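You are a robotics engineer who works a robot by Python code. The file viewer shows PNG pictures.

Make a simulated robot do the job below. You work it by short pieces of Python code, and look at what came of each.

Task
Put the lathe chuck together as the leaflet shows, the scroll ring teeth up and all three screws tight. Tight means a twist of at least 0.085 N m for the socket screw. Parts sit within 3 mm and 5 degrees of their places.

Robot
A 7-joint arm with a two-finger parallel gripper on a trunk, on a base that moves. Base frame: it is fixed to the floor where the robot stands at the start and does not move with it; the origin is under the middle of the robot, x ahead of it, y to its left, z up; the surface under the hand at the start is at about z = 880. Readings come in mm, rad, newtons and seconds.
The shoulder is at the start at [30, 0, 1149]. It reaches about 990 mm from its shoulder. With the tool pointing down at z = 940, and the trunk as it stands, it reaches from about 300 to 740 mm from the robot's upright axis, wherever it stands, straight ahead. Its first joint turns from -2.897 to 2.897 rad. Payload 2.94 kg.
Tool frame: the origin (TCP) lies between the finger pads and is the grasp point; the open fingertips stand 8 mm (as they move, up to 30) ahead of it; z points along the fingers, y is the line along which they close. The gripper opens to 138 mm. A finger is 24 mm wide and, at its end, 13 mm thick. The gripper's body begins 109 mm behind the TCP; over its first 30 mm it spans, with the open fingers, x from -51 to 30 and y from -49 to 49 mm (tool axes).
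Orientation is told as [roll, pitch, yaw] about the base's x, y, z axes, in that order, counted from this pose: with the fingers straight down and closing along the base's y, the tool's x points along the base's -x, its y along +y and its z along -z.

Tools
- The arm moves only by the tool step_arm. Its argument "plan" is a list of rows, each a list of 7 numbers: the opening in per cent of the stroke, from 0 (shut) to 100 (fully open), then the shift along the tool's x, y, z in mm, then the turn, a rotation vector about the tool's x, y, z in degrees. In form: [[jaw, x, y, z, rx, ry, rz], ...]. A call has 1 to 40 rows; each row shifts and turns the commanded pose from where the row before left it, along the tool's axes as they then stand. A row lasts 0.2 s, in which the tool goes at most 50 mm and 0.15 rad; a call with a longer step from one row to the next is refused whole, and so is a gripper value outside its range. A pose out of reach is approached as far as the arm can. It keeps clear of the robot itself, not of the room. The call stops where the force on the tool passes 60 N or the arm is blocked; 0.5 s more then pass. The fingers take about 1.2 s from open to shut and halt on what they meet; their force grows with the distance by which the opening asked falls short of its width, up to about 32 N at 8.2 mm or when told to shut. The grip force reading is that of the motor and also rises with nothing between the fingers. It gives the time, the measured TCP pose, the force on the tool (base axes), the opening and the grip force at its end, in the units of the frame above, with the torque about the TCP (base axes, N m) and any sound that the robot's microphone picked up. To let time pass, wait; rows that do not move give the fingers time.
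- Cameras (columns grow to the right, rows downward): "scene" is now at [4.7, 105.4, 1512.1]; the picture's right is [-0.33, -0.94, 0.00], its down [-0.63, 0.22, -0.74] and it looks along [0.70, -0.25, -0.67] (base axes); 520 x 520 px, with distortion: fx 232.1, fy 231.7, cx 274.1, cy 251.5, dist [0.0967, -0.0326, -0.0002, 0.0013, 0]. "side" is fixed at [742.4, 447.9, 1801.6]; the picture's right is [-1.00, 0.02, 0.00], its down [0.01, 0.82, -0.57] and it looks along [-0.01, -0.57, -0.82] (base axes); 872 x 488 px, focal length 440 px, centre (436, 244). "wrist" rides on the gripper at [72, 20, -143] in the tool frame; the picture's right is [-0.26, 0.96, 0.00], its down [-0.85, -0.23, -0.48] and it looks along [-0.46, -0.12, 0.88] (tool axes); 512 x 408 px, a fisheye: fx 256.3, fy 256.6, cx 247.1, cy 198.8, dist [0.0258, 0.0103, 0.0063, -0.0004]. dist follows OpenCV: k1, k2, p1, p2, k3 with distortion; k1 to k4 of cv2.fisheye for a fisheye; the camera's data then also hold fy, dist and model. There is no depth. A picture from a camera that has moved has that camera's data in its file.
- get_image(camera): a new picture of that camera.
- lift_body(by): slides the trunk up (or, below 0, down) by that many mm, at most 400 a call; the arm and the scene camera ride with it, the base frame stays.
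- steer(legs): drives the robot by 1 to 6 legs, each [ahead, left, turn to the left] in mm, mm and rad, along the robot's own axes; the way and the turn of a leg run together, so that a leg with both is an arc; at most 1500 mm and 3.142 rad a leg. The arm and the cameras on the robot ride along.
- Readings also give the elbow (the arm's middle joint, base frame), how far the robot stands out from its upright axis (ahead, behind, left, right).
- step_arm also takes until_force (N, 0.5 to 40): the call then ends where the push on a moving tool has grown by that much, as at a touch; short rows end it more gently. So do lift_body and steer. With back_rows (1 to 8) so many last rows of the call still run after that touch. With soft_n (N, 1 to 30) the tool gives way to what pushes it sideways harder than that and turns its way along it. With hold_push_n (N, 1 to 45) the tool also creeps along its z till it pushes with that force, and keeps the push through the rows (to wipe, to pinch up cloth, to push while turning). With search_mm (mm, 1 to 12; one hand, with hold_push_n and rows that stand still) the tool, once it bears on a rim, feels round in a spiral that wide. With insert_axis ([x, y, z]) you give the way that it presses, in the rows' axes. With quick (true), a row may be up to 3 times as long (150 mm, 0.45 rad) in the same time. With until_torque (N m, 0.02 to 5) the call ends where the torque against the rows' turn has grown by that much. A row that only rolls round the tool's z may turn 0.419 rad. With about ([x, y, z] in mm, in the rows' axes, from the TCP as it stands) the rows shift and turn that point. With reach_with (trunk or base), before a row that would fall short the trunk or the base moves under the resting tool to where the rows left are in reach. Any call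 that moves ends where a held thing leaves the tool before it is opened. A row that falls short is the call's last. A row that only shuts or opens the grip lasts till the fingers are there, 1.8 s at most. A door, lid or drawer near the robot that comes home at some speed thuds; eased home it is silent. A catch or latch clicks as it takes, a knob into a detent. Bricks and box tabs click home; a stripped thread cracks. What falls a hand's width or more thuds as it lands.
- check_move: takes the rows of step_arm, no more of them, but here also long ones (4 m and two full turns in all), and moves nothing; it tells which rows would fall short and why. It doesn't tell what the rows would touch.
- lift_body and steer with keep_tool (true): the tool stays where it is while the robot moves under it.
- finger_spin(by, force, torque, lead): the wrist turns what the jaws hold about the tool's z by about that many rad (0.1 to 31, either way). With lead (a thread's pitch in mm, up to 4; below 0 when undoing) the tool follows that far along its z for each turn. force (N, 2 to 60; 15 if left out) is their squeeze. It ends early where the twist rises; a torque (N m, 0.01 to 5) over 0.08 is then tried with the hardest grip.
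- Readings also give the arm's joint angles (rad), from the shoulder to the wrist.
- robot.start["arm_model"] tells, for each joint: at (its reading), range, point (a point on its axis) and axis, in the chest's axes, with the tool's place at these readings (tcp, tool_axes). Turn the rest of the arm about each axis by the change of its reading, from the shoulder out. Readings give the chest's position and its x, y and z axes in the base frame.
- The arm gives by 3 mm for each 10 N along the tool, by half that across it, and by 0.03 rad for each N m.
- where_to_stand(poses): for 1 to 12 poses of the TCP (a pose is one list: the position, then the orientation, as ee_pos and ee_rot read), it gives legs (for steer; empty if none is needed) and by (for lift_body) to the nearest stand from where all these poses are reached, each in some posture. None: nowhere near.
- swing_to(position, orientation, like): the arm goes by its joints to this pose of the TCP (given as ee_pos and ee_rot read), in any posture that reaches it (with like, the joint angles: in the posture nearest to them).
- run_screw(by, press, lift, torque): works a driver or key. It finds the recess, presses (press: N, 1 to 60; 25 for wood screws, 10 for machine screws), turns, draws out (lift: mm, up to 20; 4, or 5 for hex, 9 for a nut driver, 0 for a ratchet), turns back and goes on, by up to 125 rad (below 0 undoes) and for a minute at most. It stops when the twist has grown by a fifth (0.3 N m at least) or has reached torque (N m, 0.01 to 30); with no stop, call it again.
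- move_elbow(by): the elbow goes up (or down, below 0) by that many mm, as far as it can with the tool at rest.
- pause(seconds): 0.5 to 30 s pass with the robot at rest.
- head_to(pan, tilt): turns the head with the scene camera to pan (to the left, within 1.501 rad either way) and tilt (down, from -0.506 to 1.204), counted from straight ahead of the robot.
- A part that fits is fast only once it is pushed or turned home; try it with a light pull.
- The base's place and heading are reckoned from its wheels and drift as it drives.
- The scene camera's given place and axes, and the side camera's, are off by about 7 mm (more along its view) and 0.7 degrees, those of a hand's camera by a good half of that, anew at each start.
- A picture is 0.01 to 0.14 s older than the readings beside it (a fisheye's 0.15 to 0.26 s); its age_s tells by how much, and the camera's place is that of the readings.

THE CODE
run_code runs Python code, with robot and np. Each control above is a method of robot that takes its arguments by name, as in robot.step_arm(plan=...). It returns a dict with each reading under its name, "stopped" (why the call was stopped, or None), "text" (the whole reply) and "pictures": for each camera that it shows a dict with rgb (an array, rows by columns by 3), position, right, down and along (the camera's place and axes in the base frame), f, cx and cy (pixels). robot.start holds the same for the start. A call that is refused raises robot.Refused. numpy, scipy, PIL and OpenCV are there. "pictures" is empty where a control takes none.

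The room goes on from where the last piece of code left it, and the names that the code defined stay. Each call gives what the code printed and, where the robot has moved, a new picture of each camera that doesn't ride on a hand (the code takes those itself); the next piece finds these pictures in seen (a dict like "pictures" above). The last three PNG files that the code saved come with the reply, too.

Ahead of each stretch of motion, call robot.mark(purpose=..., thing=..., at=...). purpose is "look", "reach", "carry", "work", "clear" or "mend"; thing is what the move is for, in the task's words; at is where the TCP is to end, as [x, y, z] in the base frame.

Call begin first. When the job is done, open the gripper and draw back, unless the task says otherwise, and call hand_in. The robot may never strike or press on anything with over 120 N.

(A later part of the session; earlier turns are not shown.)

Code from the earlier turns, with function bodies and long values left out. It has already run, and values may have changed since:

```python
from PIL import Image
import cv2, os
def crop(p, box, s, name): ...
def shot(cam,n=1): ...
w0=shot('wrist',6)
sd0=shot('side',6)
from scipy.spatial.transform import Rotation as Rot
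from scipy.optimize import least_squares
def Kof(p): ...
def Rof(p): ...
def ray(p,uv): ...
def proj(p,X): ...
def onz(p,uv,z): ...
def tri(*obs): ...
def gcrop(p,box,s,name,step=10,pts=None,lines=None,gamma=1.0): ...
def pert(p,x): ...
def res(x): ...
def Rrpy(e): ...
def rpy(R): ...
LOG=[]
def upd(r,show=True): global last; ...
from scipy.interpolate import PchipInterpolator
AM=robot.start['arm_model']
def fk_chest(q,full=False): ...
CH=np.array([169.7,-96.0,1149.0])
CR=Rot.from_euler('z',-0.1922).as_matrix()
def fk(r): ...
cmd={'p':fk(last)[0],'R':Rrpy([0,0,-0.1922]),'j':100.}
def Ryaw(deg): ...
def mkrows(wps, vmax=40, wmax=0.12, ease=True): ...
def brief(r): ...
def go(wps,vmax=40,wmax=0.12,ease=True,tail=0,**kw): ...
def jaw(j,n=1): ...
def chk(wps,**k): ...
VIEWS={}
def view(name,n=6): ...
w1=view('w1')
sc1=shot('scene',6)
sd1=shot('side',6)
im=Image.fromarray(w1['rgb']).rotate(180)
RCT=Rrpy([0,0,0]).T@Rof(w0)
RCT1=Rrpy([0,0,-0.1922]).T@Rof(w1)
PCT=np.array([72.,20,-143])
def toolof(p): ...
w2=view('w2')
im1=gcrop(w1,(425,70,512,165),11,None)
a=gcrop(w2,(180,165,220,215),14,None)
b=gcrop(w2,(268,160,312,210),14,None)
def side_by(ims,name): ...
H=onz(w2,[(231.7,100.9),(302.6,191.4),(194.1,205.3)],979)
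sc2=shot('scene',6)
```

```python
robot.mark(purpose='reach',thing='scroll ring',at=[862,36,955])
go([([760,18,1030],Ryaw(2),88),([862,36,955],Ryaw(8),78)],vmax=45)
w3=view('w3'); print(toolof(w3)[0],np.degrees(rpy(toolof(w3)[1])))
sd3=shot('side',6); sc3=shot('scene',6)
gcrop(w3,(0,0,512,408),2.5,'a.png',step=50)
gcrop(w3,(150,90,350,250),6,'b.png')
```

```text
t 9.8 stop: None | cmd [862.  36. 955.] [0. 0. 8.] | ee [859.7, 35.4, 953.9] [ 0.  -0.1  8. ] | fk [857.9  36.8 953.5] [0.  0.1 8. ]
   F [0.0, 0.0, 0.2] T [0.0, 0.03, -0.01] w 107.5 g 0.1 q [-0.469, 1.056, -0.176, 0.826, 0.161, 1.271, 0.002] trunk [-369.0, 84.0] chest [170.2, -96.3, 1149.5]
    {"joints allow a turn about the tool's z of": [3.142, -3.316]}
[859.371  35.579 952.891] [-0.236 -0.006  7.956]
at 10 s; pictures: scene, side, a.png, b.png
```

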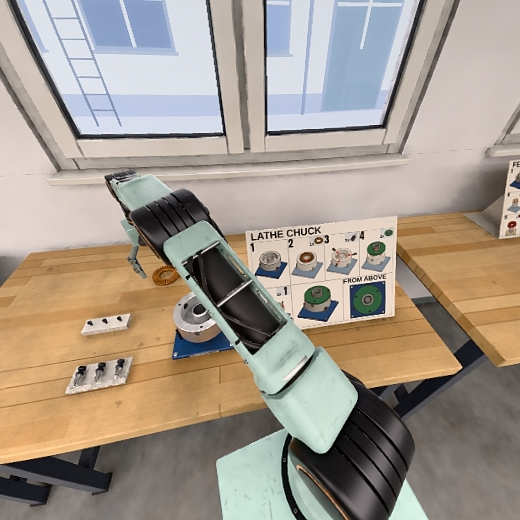

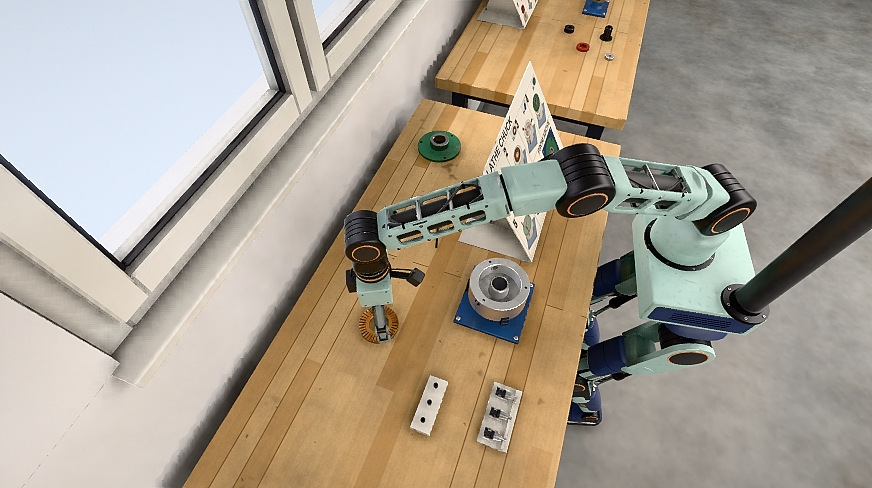

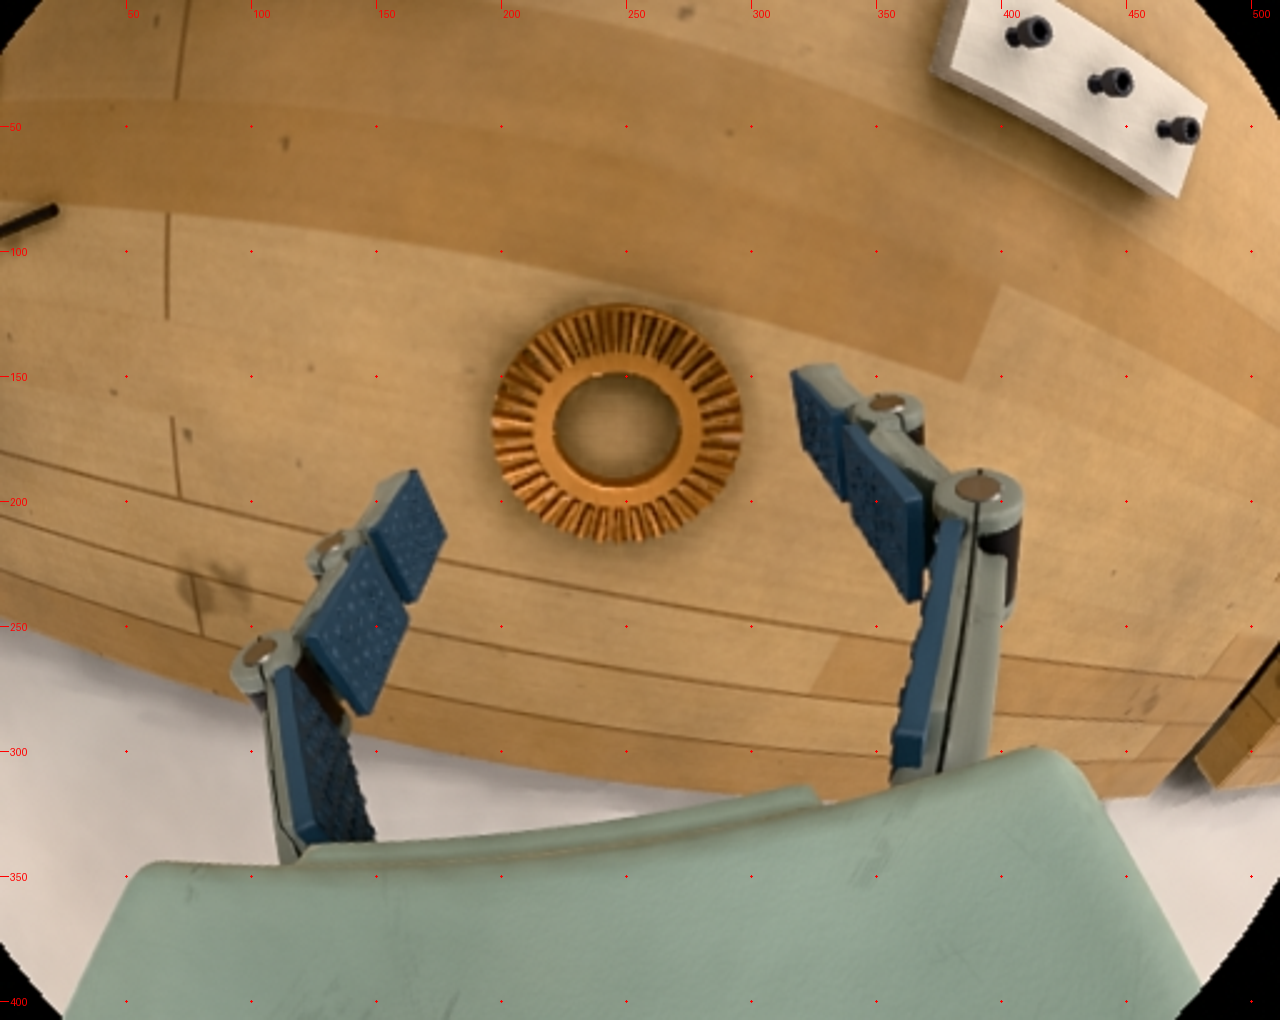

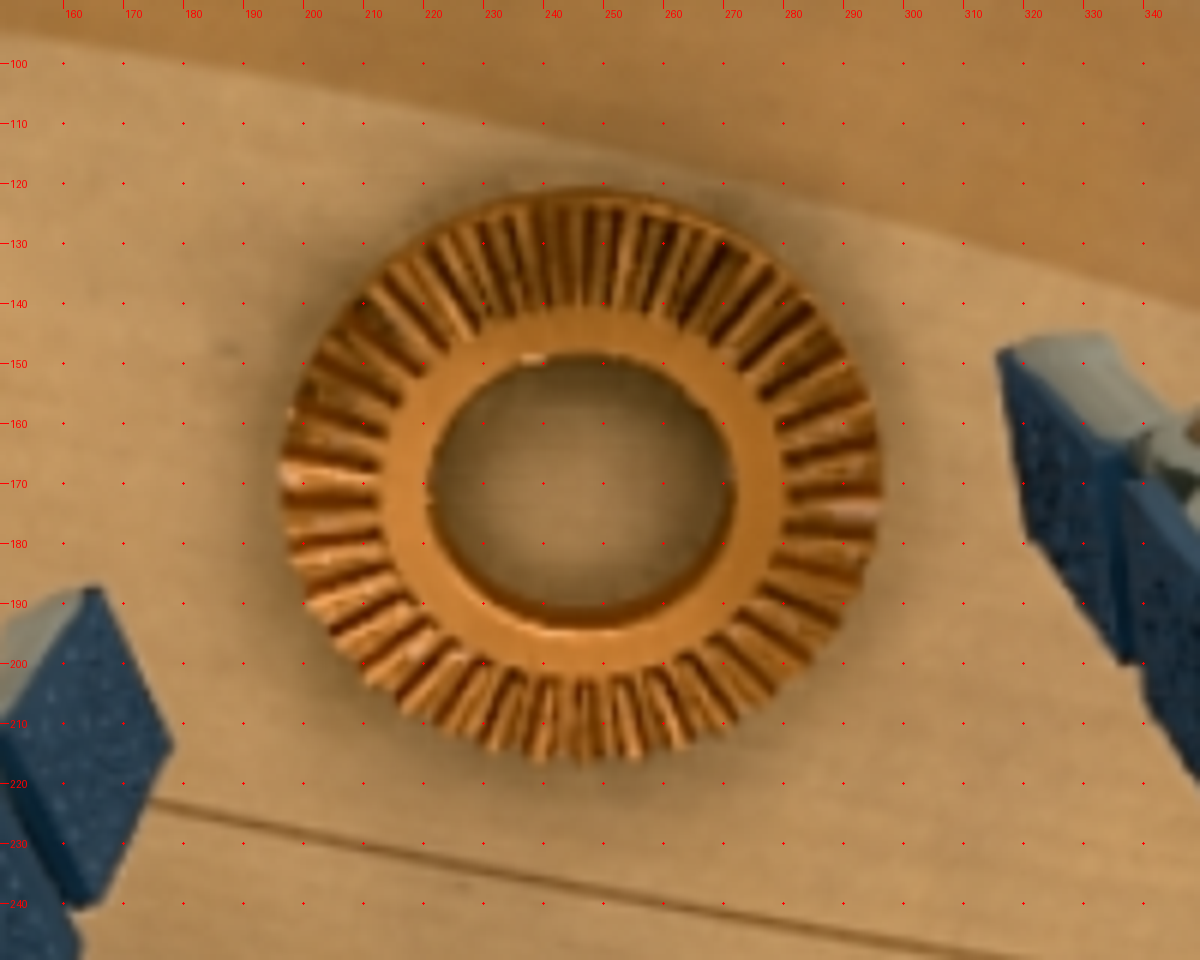

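```python
side_by([gcrop(w2,(80,190,165,310),8,None,gamma=0.7),gcrop(w2,(335,138,420,258),8,None,gamma=0.7)],'a.png')
side_by([gcrop(w3,(105,175,190,295),8,None,gamma=0.7),gcrop(w3,(305,135,390,255),8,None,gamma=0.7)],'b.png')
def ortho(p,z,x0,x1,y0,y1,s):
    xs=np.arange(x1,x0,-1/s); ys=np.arange(y1,y0,-1/s); X,Y=np.meshgrid(xs,ys,indexing='ij')
    uv=proj(p,np.c_[X.ravel(),Y.ravel(),np.full(X.size,z)]).reshape(*X.shape,2).astype(np.float32)
    return cv2.remap(p['rgb'],uv[...,0],uv[...,1],cv2.INTER_CUBIC)
def blob(p,uv,r=3,dark=True):
    g=p['rgb'].astype(float).mean(2); u,v=uv
    for _ in range(4):
        U,V=np.meshgrid(np.arange(int(round(u))-r-2,int(round(u))+r+3),np.arange(int(round(v))-r-2,int(round(v))+r+3)); U=U.clip(0,g.shape[1]-1);V=V.clip(0,g.shape[0]-1)
        a=g[V,U]; d=np.hypot(U-u,V-v); bg=np.median(a[d>r]); w=(bg-a) if dark else (a-bg); w=np.clip(w-0.25*w[d<=r].max(),0,0.5*w[d<=r].max())*(d<=r+.5)
        u,v=(w*U).sum()/w.sum(),(w*V).sum()/w.sum()
    return np.array([u,v])
for a,b,r in [((250,241),(113.6,57.3),3),((225.9,294.3),(74.6,173.5),3),((339.4,202.6),(273.8,4.3),3),((202.4,289),(45,156.3),2)]:
    a=blob(w2,a,r); b=blob(w3,b,r+1); print(a,b,tri((w2,a),(w3,b)))
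side_by([Image.fromarray(ortho(p,883,660,960,-220,280,1.5)) for p in (w2,w3)],'c.png')
```

```text
[250.043 241.146] [113.74   56.701] (array([750.004, -63.956, 879.194]), [1.34, 1.34])
[225.922 294.533] [ 74.646 173.371] (array([ 847.803, -143.925,  879.921]), [1.62, 1.62])
[339.383 202.625] [273.734   4.521] (array([733.002,  73.943, 877.422]), [0.76, 0.76])
[202.439 289.314] [ 44.998 156.472] (array([ 821.995, -176.829,  880.399]), [1.53, 1.53])
at 10 s; pictures: a.png, b.png, c.png
```

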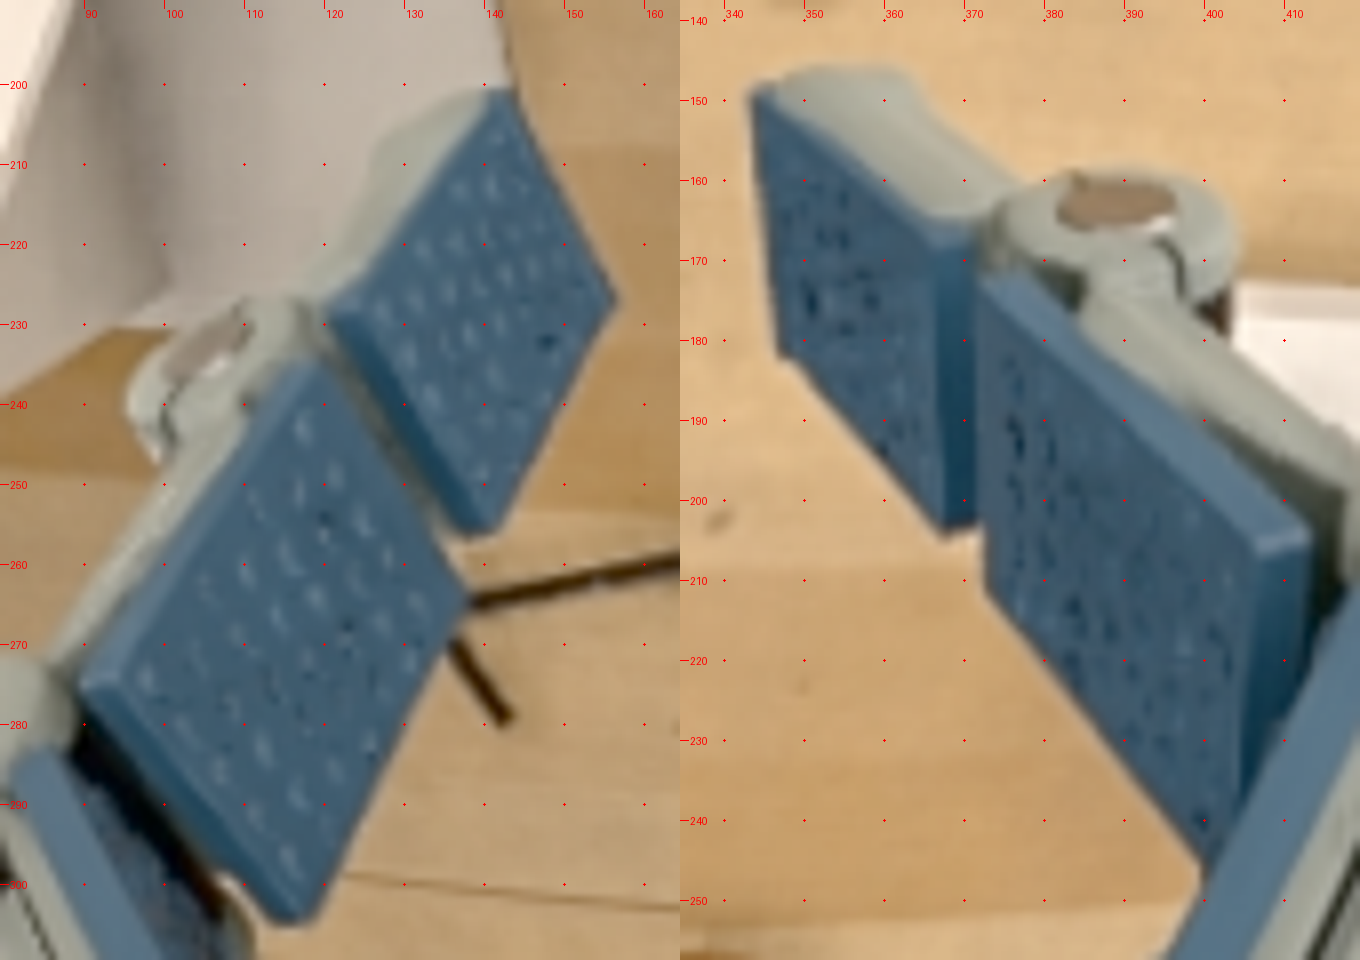

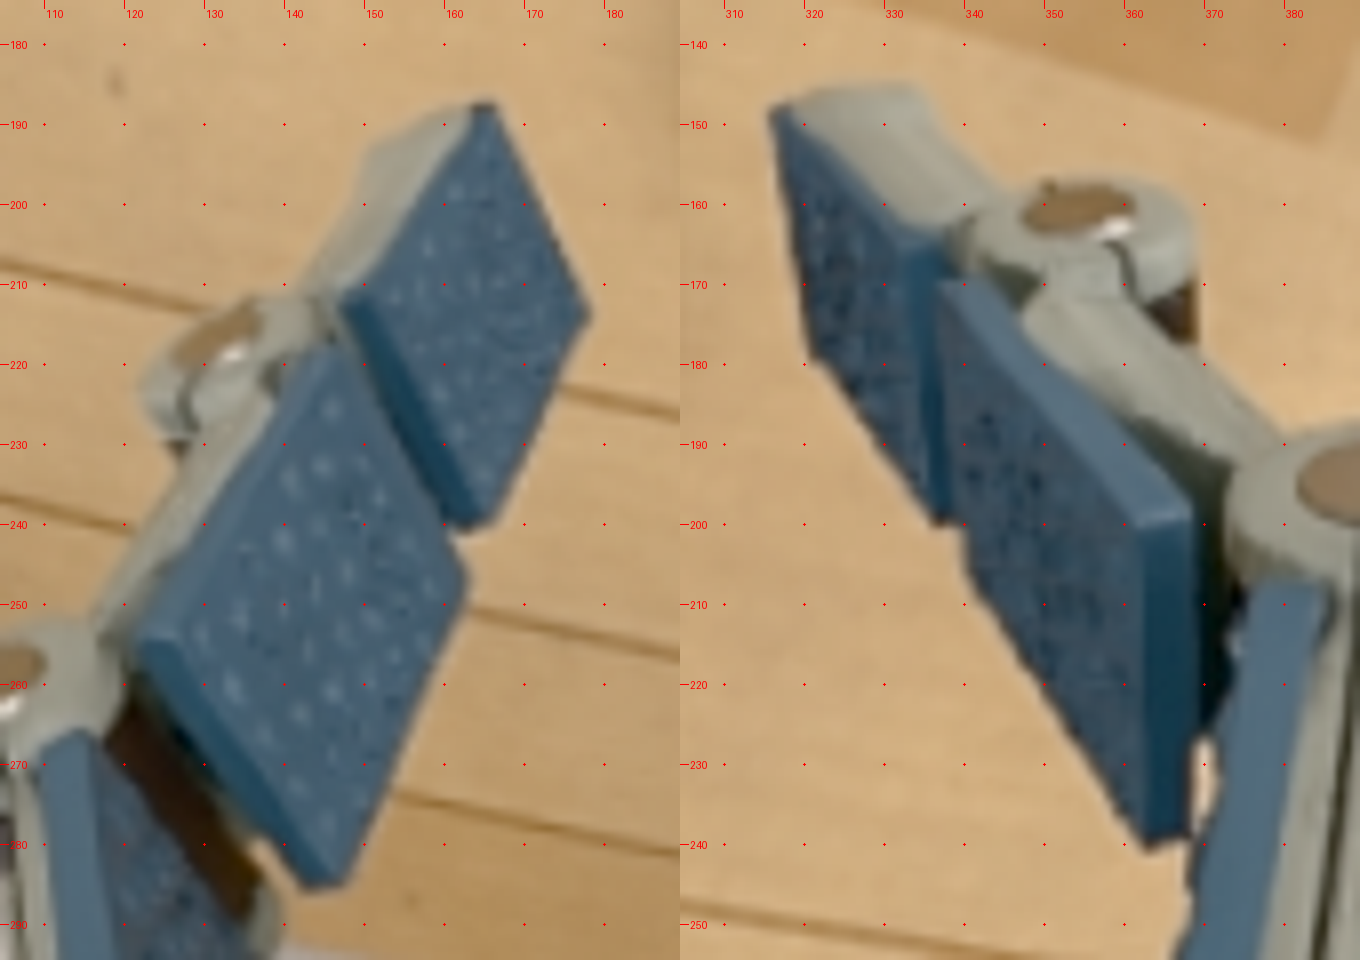

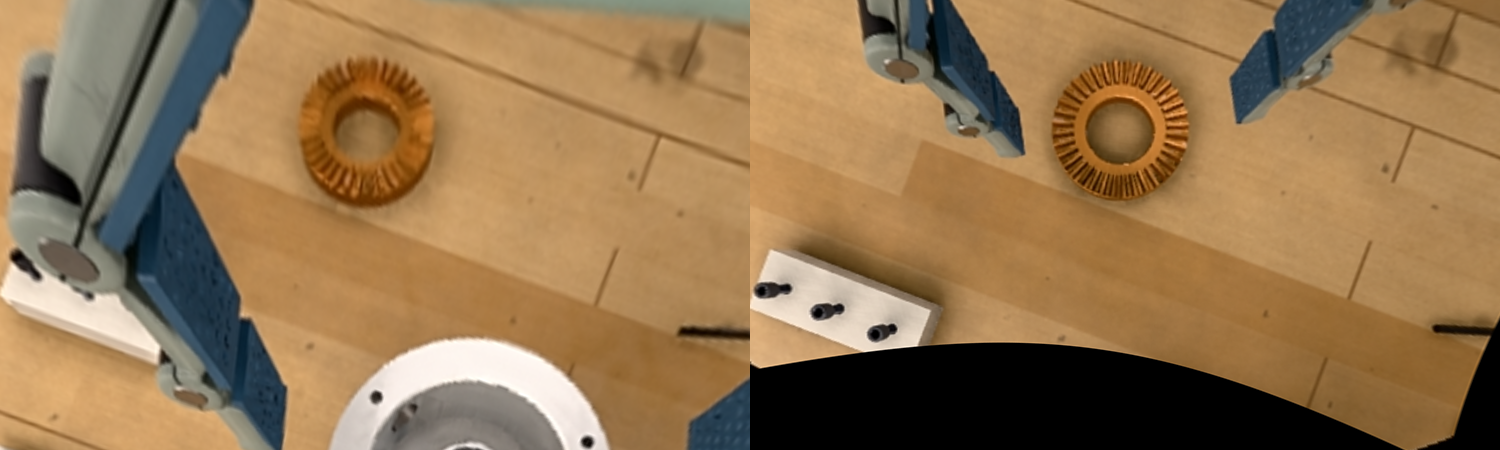

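```python
def pose_of(p):
    r=p['r']; pc,Rc=toolof(p); pf,Rf=fk(r)
    R=Rot.from_matrix([Rc,Rrpy(r['ee_rot']),Rf]).mean(weights=[.6,1,1]).as_matrix()
    return (pc+np.array(r['ee_pos']))/2,R
CAL=np.zeros(6)
def wcam(p,cal=None,pose=None,dp=None):
    cal=CAL if cal is None else cal
    t,R=pose if pose is not None else p.get('pose',None) or pose_of(p)
    if dp is not None: t=t+dp[:3]; R=Rot.from_rotvec(dp[3:]).as_matrix()@R
    Rc=R@Rot.from_rotvec(cal[3:]).as_matrix()@RCT; q=dict(p); q['position']=t+R@(PCT+cal[:3]); q['right'],q['down'],q['along']=Rc.T; return q
def tcam(p,cal=None): return wcam(p,cal,pose=(np.zeros(3),np.eye(3)))
FING=[(138,[(143.8,200.2),(157,227.2),(123.8,228.3),(141.5,256.5),(342.8,148.8),(346.6,182.4),(365.8,166.8),(367.2,205)]),
(107.5,[(166.3,186.8),(178.6,214),(150.3,211.2),(165.8,240.2),(315.3,148.3),(320.4,179),(332.8,164.8),(336.3,200.6)])]
def padpts(w,zt,a,L): return np.array([[sx*a,sy*w/2,z] for sy in(-1,1) for z in (zt,zt-L) for sx in (1,-1)])
OBS=[('t_a','w2',(250.04,241.15)),('t_a','w3',(113.74,56.7)),('t_b','w2',(225.92,294.53)),('t_b','w3',(74.65,173.37)),('t_c','w2',(339.38,202.63)),('t_c','w3',(273.73,4.52)),('t_d','w2',(202.44,289.31)),('t_d','w3',(45,156.47)),
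('t_e','w2',(219.3,274.8)),('t_e','w3',(66,127.5))]
def BA(show=True,extra=None):
    global CAL,PTS,ZT,TIPS
    vs=sorted({o[1] for o in OBS}); ns=sorted({o[0] for o in OBS}); base={v:pose_of(VIEWS[v]) for v in vs}
    def init(n):
        o=[(wcam(VIEWS[v]),uv) for k,v,uv in OBS if k==n]
        return tri(*o)[0] if len(o)>1 else onz(*o[0],880)
    nf=len(FING); x0=np.r_[CAL,880,12,28,0,[8+(138-f[0])*.2 for f in FING],np.zeros(6*len(vs)),np.ravel([init(n) for n in ns])]
    byv={v:([ns.index(k) for k,vv,uv in OBS if vv==v],np.array([uv for k,vv,uv in OBS if vv==v])) for v in vs}
    def res(x,rep=False):
        cal=x[:6]; zt,a,L,dw=x[6:10]; tips=x[10:10+nf]; dp=x[10+nf:10+nf+6*len(vs)].reshape(-1,6); X=x[10+nf+6*len(vs):].reshape(-1,3); r=[]
        tc=tcam(w2,cal)
        for (w,uv),z in zip(FING,tips):
            m=[i for i,u in enumerate(uv) if u is not None]; e=proj(tc,padpts(w+dw,z,a,L)[m])-np.array([uv[i] for i in m]); r.append(e.ravel()/.5)
            if rep: print('finger',w,np.abs(e).max().round(2))
        for v,d in zip(vs,dp):
            e=proj(wcam(VIEWS[v],cal,base[v],d),X[byv[v][0]])-byv[v][1]; r.append(e.ravel()/.3); r.append(np.r_[d[:3]/.6,d[3:]/.0013])
            if rep: print(v,'err',np.abs(e).max().round(2),d[:3].round(2),np.degrees(d[3:]).round(2))
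        r.append([(X[i,2]-zt)/.1 for i,n in enumerate(ns) if n.startswith('t_')]); r.append(np.r_[cal[:3]/3,cal[3:]/.005,(tips[0]-8)/.7,dw/.7,(a-12)/1])
        if extra: r.append(extra(dict(zip(ns,X)),zt))
        return np.concatenate(r)
    s=least_squares(res,x0,x_scale='jac',loss='soft_l1',f_scale=2); x=s.x; sd=np.sqrt(np.diag(np.linalg.pinv(s.jac.T@s.jac)))
    CAL=x[:6].copy(); ZT=x[6]; TIPS=x[10:10+nf]; PTS=dict(zip(ns,x[10+nf+6*len(vs):].reshape(-1,3)))
    for v,d in zip(vs,x[10+nf:10+nf+6*len(vs)].reshape(-1,6)): VIEWS[v]['pose']=(base[v][0]+d[:3],Rot.from_rotvec(d[3:]).as_matrix()@base[v][1])
    if show: res(x,True); print('cost',s.cost,'cal',CAL[:3],np.degrees(CAL[3:]),'sd',sd[:3],np.degrees(sd[3:6]),'zt',ZT,sd[6],'a,L,dw',x[7:10],'tips',TIPS,sd[10:10+nf])
BA()
def circ(c,r,n=60): t=np.linspace(0,2*np.pi,n+1); return np.c_[c[0]+r*np.cos(t),c[1]+r*np.sin(t),np.full(n+1,c[2])]
def fitcirc(P):
    A=np.c_[2*P[:,:2],np.ones(len(P))]; s=np.linalg.lstsq(A,(P[:,:2]**2).sum(1),rcond=None)[0]; r=np.sqrt(s[2]+s[0]**2+s[1]**2); return s[:2],r,np.std(np.linalg.norm(P[:,:2]-s[:2],axis=1))
c3=wcam(w3)
for h in (6,8,10,12): print(h,fitcirc(onz(c3,[(246,148.2),(220.6,172),(272.2,172),(246,194.6)],ZT+h)),fitcirc(onz(c3,[(246,122.5),(196.2,170),(296.5,170),(246,217.3)],ZT+h)))
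print(onz(c3,[(246,120.7),(246,190.5)],ZT))
```

```text
finger 138 2.1
finger 107.5 1.74
w2 err 0.38 [ 0.21 -0.42  0.54] [-0.04 -0.04  0.  ]
w3 err 0.14 [-0.21  0.42 -0.54] [ 0.02 -0.01 -0.03]
cost 36.97832488669319 cal [-1.198  1.976  1.96 ] [-0.222 -0.004  0.315] sd [0.557 0.552 1.123] [0.154 0.158 0.109] zt 877.9373226346011 1.5805980591723212 a,L,dw [11.605 33.592  0.575] tips [ 7.9   20.018] [0.688 0.795]
6 (array([872.461,  36.835]), np.float64(22.573069947170826), np.float64(0.3176459240368403)) (array([873.744,  36.623]), np.float64(45.33599309326773), np.float64(0.4765318555315782))
8 (array([871.638,  36.941]), np.float64(22.357990991781907), np.float64(0.31461935504636857)) (array([872.908,  36.731]), np.float64(44.904026238143665), np.float64(0.4719914020650066))
10 (array([870.815,  37.046]), np.float64(22.14291203640822), np.float64(0.31159278605592616)) (array([872.073,  36.838]), np.float64(44.472059383030135), np.float64(0.4674509485984791))
12 (array([869.992,  37.151]), np.float64(21.92783308103087), np.float64(0.3085662170654222)) (array([871.238,  36.946]), np.float64(44.04009252790886), np.float64(0.4629104951319443))
[[827.92   42.464 877.937]
 [893.256  33.669 877.937]]
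at 10 s; pictures: none, as the robot has not moved
```

```python
tc=tcam(w2)
for (w,uv),z in zip(FING,TIPS):
    print((proj(tc,padpts(w+.575,z,11.6,33.6))-np.array(uv)).round(1).tolist())
    for cal in (np.zeros(6),CAL):
        t=tcam(w2,cal); d=ray(t,uv); y=np.array([-1]*4+[1]*4)*w/2; print((t['position']+d*((y-t['position'][1])/d[:,1])[:,None]).round(1).tolist())
side_by([gcrop(sd1,(555,0,655,105),8,None),gcrop(sd0,(610,0,730,150),6,None)],'a.png')
side_by([gcrop(sc2,(130,215,245,325),8,None)],'b.png')
```

```text
[[-1.2, -0.0], [-0.7, -0.3], [0.2, -0.7], [0.2, 0.4], [0.7, -0.9], [0.6, -2.1], [-0.6, 0.9], [-0.1, 0.3]]
[[13.1, -69.0, 2.9], [-9.4, -69.0, 2.4], [13.7, -69.0, -31.5], [-8.6, -69.0, -30.8], [9.4, 69.0, 14.1], [-15.8, 69.0, 13.6], [11.7, 69.0, -24.0], [-12.8, 69.0, -23.5]]
[[10.9, -69.0, 8.9], [-12.1, -69.0, 8.1], [11.6, -69.0, -26.6], [-11.0, -69.0, -26.0], [10.8, 69.0, 8.7], [-13.5, 69.0, 8.7], [12.8, 69.0, -27.3], [-10.8, 69.0, -26.5]]
[[-0.2, 0.2], [-0.4, -0.3], [1.1, 0.1], [1.2, 0.7], [0.7, -0.8], [0.7, -0.8], [-1.7, 0.9], [-0.7, 0.7]]
[[14.3, -53.8, 12.9], [-8.7, -53.8, 13.0], [15.1, -53.8, -21.0], [-7.1, -53.8, -20.5], [7.7, 53.8, 31.5], [-17.2, 53.8, 30.9], [11.8, 53.8, -12.3], [-12.9, 53.8, -10.6]]
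[[11.7, -53.8, 20.0], [-11.8, -53.8, 19.8], [12.6, -53.8, -15.2], [-10.0, -53.8, -14.9], [10.6, 53.8, 21.5], [-12.9, 53.8, 21.6], [14.3, 53.8, -18.8], [-9.2, 53.8, -16.7]]
at 10 s; pictures: a.png, b.png
```

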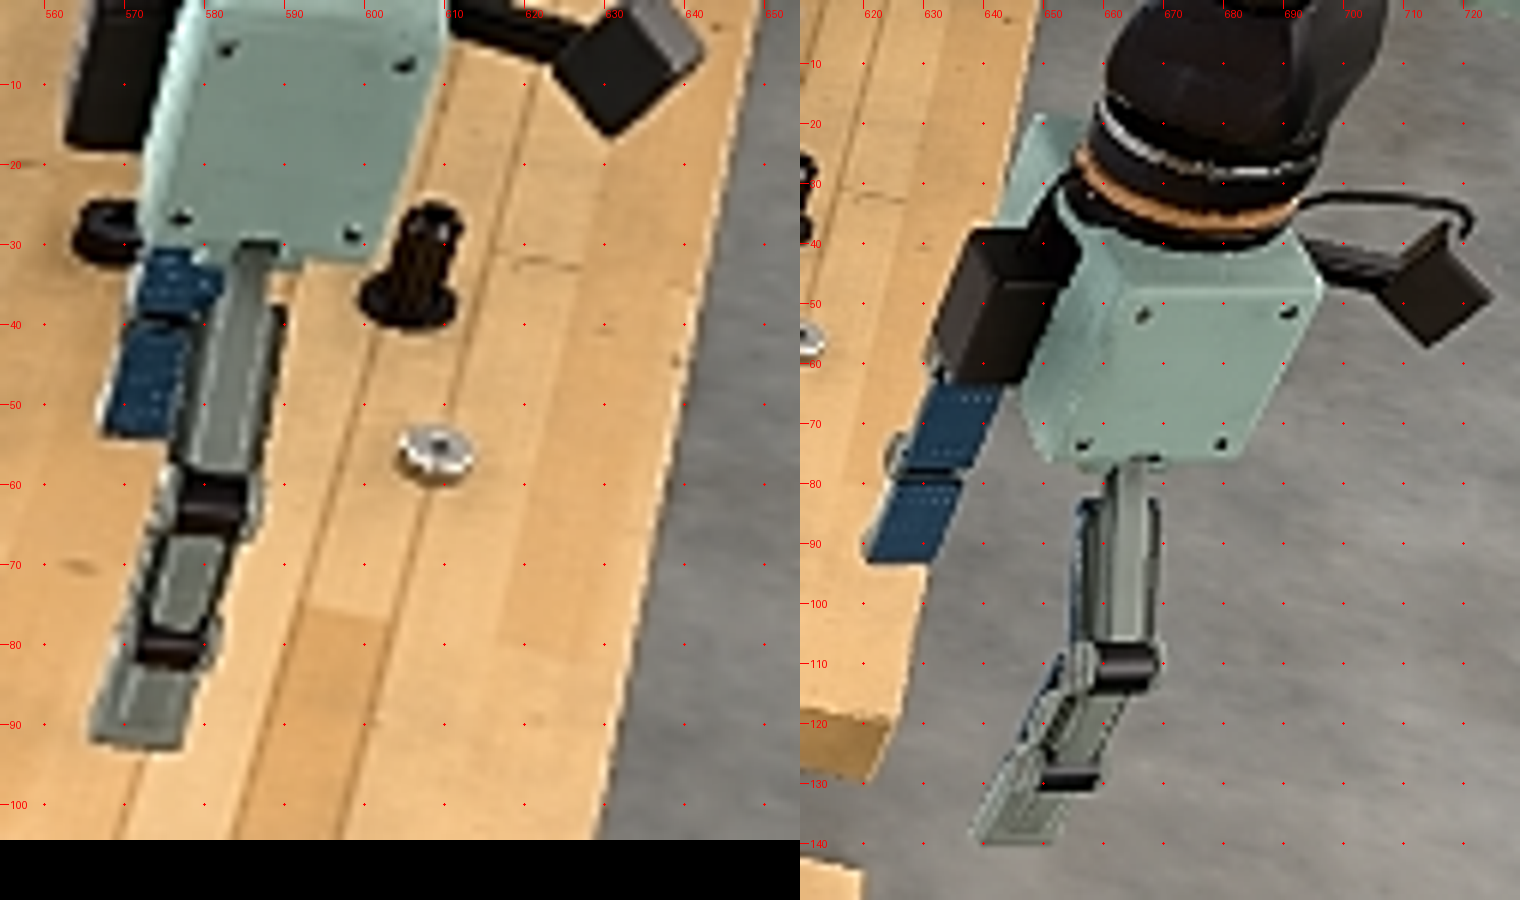

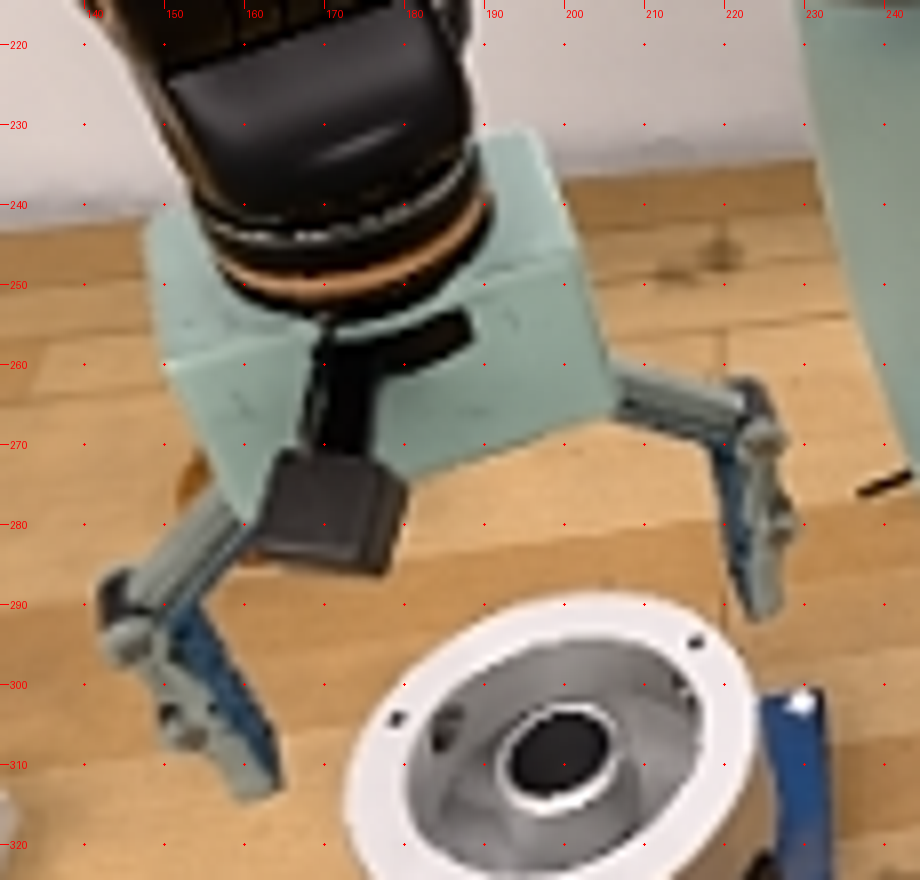

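```python
def actual(r=None):
    r=r or last; p=robot.get_image(camera='wrist')['pictures']['wrist']; p['r']=r; return pose_of(p)
robot.mark(purpose='reach',thing='scroll ring',at=[871.5,37,907])
go([([873.5,37.3,935],None,75),([874,37.5,908.5],None,72)],vmax=20)
w4=view('w4'); print(pose_of(w4)[0])
c4=wcam(w4)
for n in ['t_a','t_b','t_c','t_d','t_e']: print(n,proj(c4,PTS[n]))
gcrop(w4,(0,0,512,408),2.5,'a.png',step=50,pts=proj(c4,list(PTS.values())))
gcrop(w4,(140,110,350,270),6,'b.png')
```

```text
t 11.2 stop: None | cmd [874.   37.5 908.5] [0. 0. 8.] | ee [874.4, 37.8, 909.6] [ 0.  -0.1  8. ] | fk [872.7  38.8 909. ] [-0.  -0.2  8. ]
   F [-0.8, 0.3, -0.1] T [-0.02, -0.03, 0.01] w 99.5 g 0.0 q [-0.457, 1.171, -0.168, 0.726, 0.162, 1.251, 0.009] trunk [-369.0, 84.0] chest [170.1, -96.4, 1149.6]
    {"joints allow a turn about the tool's z of": [3.142, -3.142]}
[873.475  38.546 908.944]
t_a [[78.895 38.458]]
t_b [[ 41.865 178.873]]
t_c [[274.026 -31.809]]
t_d [[ 10.086 159.446]]
t_e [[ 29.52  125.404]]
at 11 s; pictures: scene, side, a.png, b.png
```

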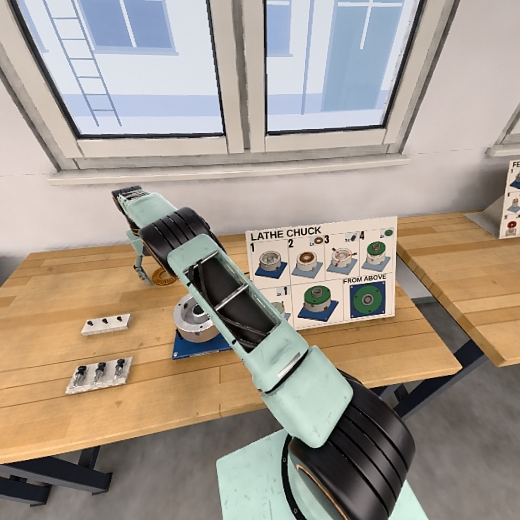

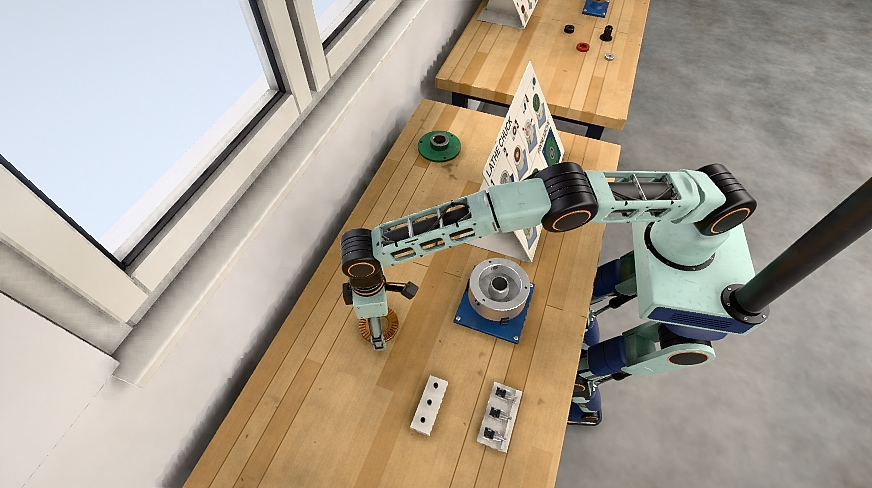

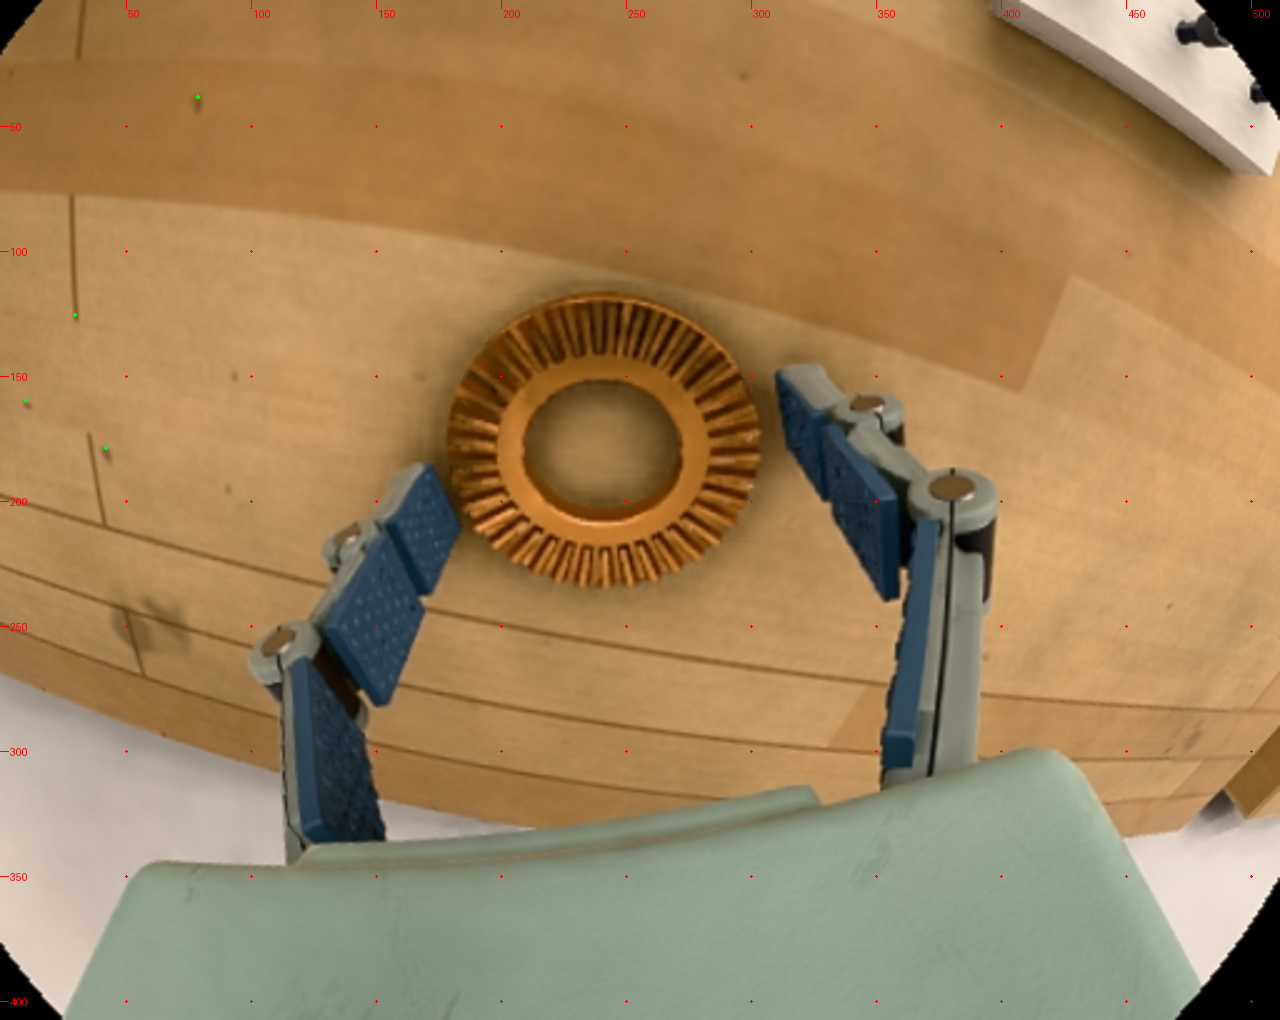

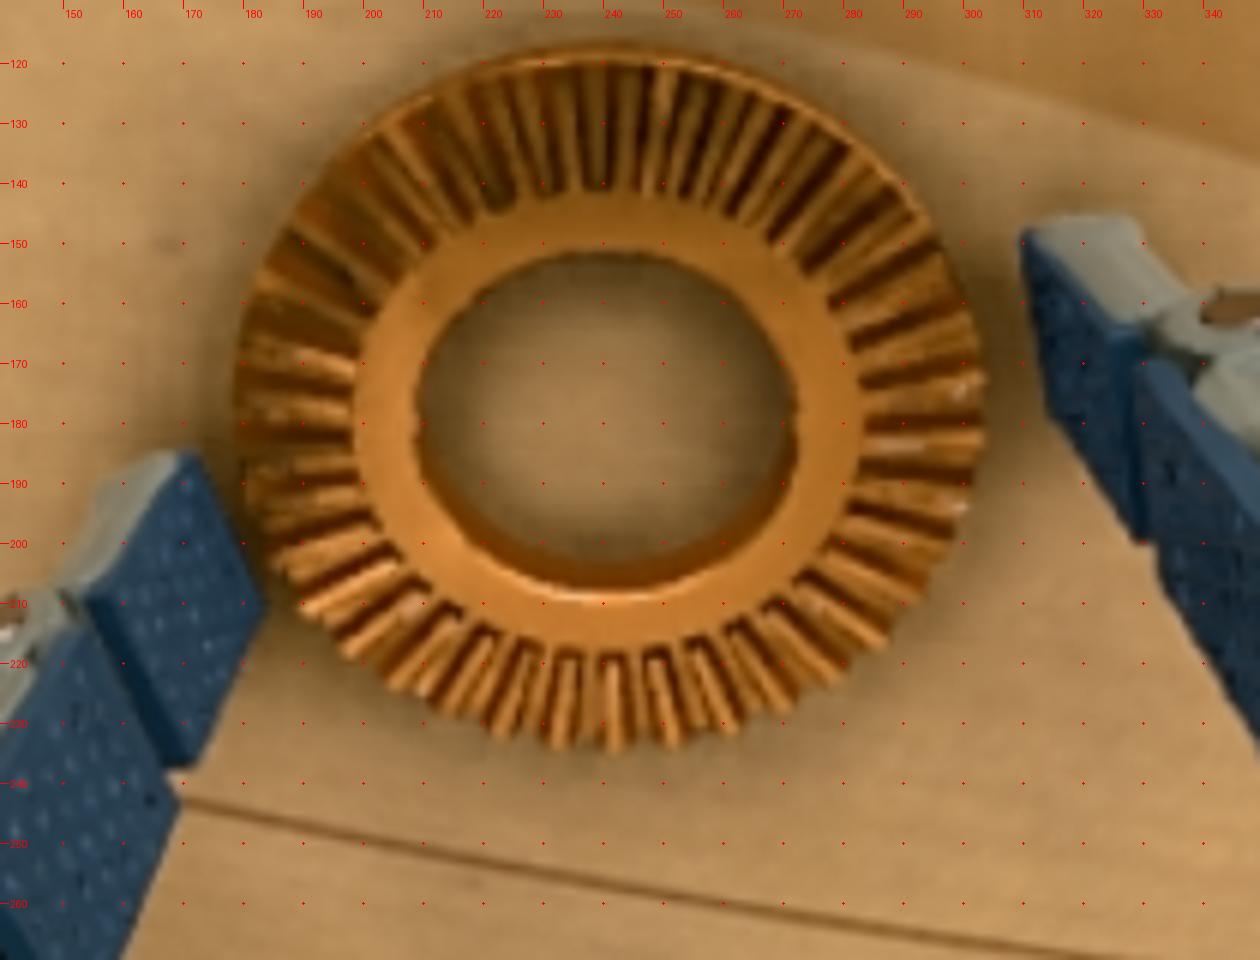

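```python
def padpts(w,zt,a,L,toe=0): return np.array([[sx*a,sy*(w/2+t),z] for sy in(-1,1) for z,t in ((zt,0),(zt-L,toe)) for sx in (1,-1)])
def BA(show=True,extra=None):
    global CAL,PTS,ZT,TIPS,PADP
    vs=sorted({o[1] for o in OBS}); ns=sorted({o[0] for o in OBS}); base={v:pose_of(VIEWS[v]) for v in vs}
    def init(n):
        if n in PTS: return PTS[n]
        o=[(wcam(VIEWS[v]),uv) for k,v,uv in OBS if k==n]
        return tri(*o)[0] if len(o)>1 and not n.startswith('t_') else onz(*o[0],880)
    nf=len(FING); x0=np.r_[CAL,880,12,33,0,0,[30-22*(f[0]/138)**3 for f in FING],np.zeros(6*len(vs)),np.ravel([init(n) for n in ns])]; o=11+nf
    byv={v:([ns.index(k) for k,vv,uv in OBS if vv==v],np.array([uv for k,vv,uv in OBS if vv==v])) for v in vs}
    def res(x,rep=False):
        cal=x[:6]; zt,a,L,dw,toe=x[6:11]; tips=x[11:o]; dp=x[o:o+6*len(vs)].reshape(-1,6); X=x[o+6*len(vs):].reshape(-1,3); r=[]
        tc=tcam(w2,cal)
        for (w,uv),z in zip(FING,tips):
            m=[i for i,u in enumerate(uv) if u is not None]; e=proj(tc,padpts(w+dw,z,a,L,toe)[m])-np.array([uv[i] for i in m]); r.append(e.ravel()/.8)
            if rep: print('finger',w,np.abs(e).max().round(2))
        for v,d in zip(vs,dp):
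            e=proj(wcam(VIEWS[v],cal,base[v],d),X[byv[v][0]])-byv[v][1]; r.append(e.ravel()/.3); r.append(np.r_[d[:3]/.6,d[3:]/.0013])
            if rep: print(v,len(e),'err',np.abs(e).max().round(2),ns[byv[v][0][np.abs(e).max(1).argmax()]],d[:3].round(2),np.degrees(d[3:]).round(2))
        r.append([(X[i,2]-zt)/.1 for i,n in enumerate(ns) if n.startswith('t_')]); r.append(np.r_[cal[:3]/3,cal[3:]/.005,(tips[0]-8)/.7,dw/.7,(a-12)/1])
        if extra: r.append(extra(dict(zip(ns,X)),zt))
        return np.concatenate(r)
    s=least_squares(res,x0,x_scale='jac',loss='soft_l1',f_scale=2,max_nfev=25); x=s.x; sd=np.sqrt(np.diag(np.linalg.pinv(s.jac.T@s.jac)))
    CAL=x[:6].copy(); ZT=x[6]; TIPS=x[11:o]; PTS=dict(zip(ns,x[o+6*len(vs):].reshape(-1,3))); PADP=x[7:11]
    for v,d in zip(vs,x[o:o+6*len(vs)].reshape(-1,6)): VIEWS[v]['pose']=(base[v][0]+d[:3],Rot.from_rotvec(d[3:]).as_matrix()@base[v][1])
    if show: res(x,True)
    print('cost',round(s.cost,1),'cal',CAL[:3],np.degrees(CAL[3:]),'sd',sd[:3],np.degrees(sd[3:6]),'zt',round(ZT,2),sd[6].round(2),'a,L,dw,toe',x[7:11],'tips',TIPS)
def addob(n,v,uv,r=3): OBS.append((n,v,tuple(blob(VIEWS[v],uv,r) if r else uv)))
addob('t_a','w4',(78.7,41),4); addob('t_b','w4',(42,181),4); addob('t_d','w4',(10.6,161),3); addob('t_e','w4',(29.5,127),0)
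for n,a,b,r in [('t_f',(291.3,52.3),(296.8,29.8),3),('t_g',(123.7,146.6),(93.2,149.8),3),('t_h',(118.6,184.8),(90.5,195),3),('t_i',(437.5,219.5),(467,242),2)]:
    addob(n,'w3',a,r); addob(n,'w4',b,r+1)
addob('t_j','w3',(71.5,199),0); addob('t_j','w4',(41.3,210),0); addob('t_j','w2',(222,305.8),0)
FING.append((99.5,[(171.8,184.3),(183.8,210.8),(157,208.5),(172,237.3),(309.1,148),(313.8,178.4),(324.6,164.8),(328.6,200)]))
BA()
c4=wcam(w4); print(w4['pose'][0])
def fitring(c,z0,h0=8):
    # inner top edge, inner bottom edge (far side), outer bottom edge (near side)
    it=[(240,151),(208.3,180),(272.6,180),(240,208.6)]; ib=[(240,202.8)]; ob=[(241,116.3),(178.3,172)]
    def res(x):
        cx,cy,ri,ro,h=x; f=lambda uv,z:np.linalg.norm(onz(c,uv,z).reshape(-1,3)[:,:2]-[cx,cy],axis=1)
        return np.r_[f(it,z0+h)-ri-.3,f(ib,z0)-ri,f(ob[:1],z0)-ro,f(ob[1:],z0+h)-ro]
    s=least_squares(res,[871,37,22,44,8]); return s.x,s.fun
print(fitring(c4,ZT))
```

```text
finger 138 1.12
finger 107.5 0.66
finger 99.5 0.86
w2 6 err 0.19 t_j [ 0.27 -0.13  0.32] [ 0.   -0.02 -0.01]
w3 10 err 3.43 t_i [0.46 0.09 0.87] [ 0.26 -0.12 -0.03]
w4 9 err 2.45 t_i [-0.85  0.04 -1.87] [-0.54  0.13  0.03]
cost 84.4 cal [0.432 2.856 1.662] [-0.043 -0.324  0.354] sd [0.629 0.507 1.123] [0.141 0.162 0.104] zt 879.07 1.56 a,L,dw,toe [11.763 32.356  0.351  1.71 ] tips [ 7.915 20.226 22.669]
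[872.626  38.586 907.069]
(array([871.176,  36.984,  21.859,  43.683,   8.291]), array([-0.149,  0.135,  0.225, -0.181, -0.029, -0.094,  0.094]))
at 11 s; pictures: none, as the robot has not moved
```

```python
w4b=view('w4b'); print(w4b['age_s'],w4['age_s'],w4b['position'],w4['position'])
for k,v,uv in OBS:
    if v=='w4' and k not in('t_e','t_j'): print(k,np.array(uv),blob(w4b,uv,4))
for k,v,uv in OBS: print(k,v,(proj(wcam(VIEWS[v]),PTS[k])[0]-uv).round(2))
side_by([Image.fromarray(ortho(wcam(p),ZT,720,1050,-220,330,1.3)) for p in (w3,w4b)],'c.png')
```

```text
0.219 0.219 [ 798.3   49.1 1051.2] [ 798.3   49.1 1051.2]
t_a [78.642 41.124] [78.653 41.098]
t_b [ 42.319 181.269] [ 42.33  181.287]
t_d [ 10.574 161.772] [ 10.555 161.769]
t_f [297.047  29.874] [297.031  29.889]
t_g [ 93.251 150.134] [ 93.241 150.153]
t_h [ 90.813 195.333] [ 90.806 195.338]
t_i [467.368 242.111] [467.355 242.115]
t_a w2 [0.01 0.09]
t_a w3 [0.18 0.13]
t_b w2 [-0.1  -0.08]
t_b w3 [0.05 0.07]
t_c w2 [0.08 0.09]
t_c w3 [-0.03 -0.05]
t_d w2 [-0.07 -0.12]
t_d w3 [-0.08  0.22]
t_e w2 [-0.11  0.1 ]
t_e w3 [-0.05 -0.5 ]
t_a w4 [-0.17 -0.14]
t_b w4 [ 0.02 -0.04]
t_d w4 [ 0.13 -0.15]
t_e w4 [0.15 0.32]
t_f w3 [-0.76  0.17]
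t_f w4 [ 0.47 -0.13]
t_g w3 [ 0.22 -0.18]
t_g w4 [-0.19  0.16]
t_h w3 [ 0.19 -0.15]
t_h w4 [-0.18  0.14]
t_i w3 [3.43 1.27]
t_i w4 [-2.45 -1.52]
t_j w3 [-0.22  0.02]
t_j w4 [ 0.07 -0.04]
t_j w2 [0.19 0.06]
at 11 s; pictures: c.png
```

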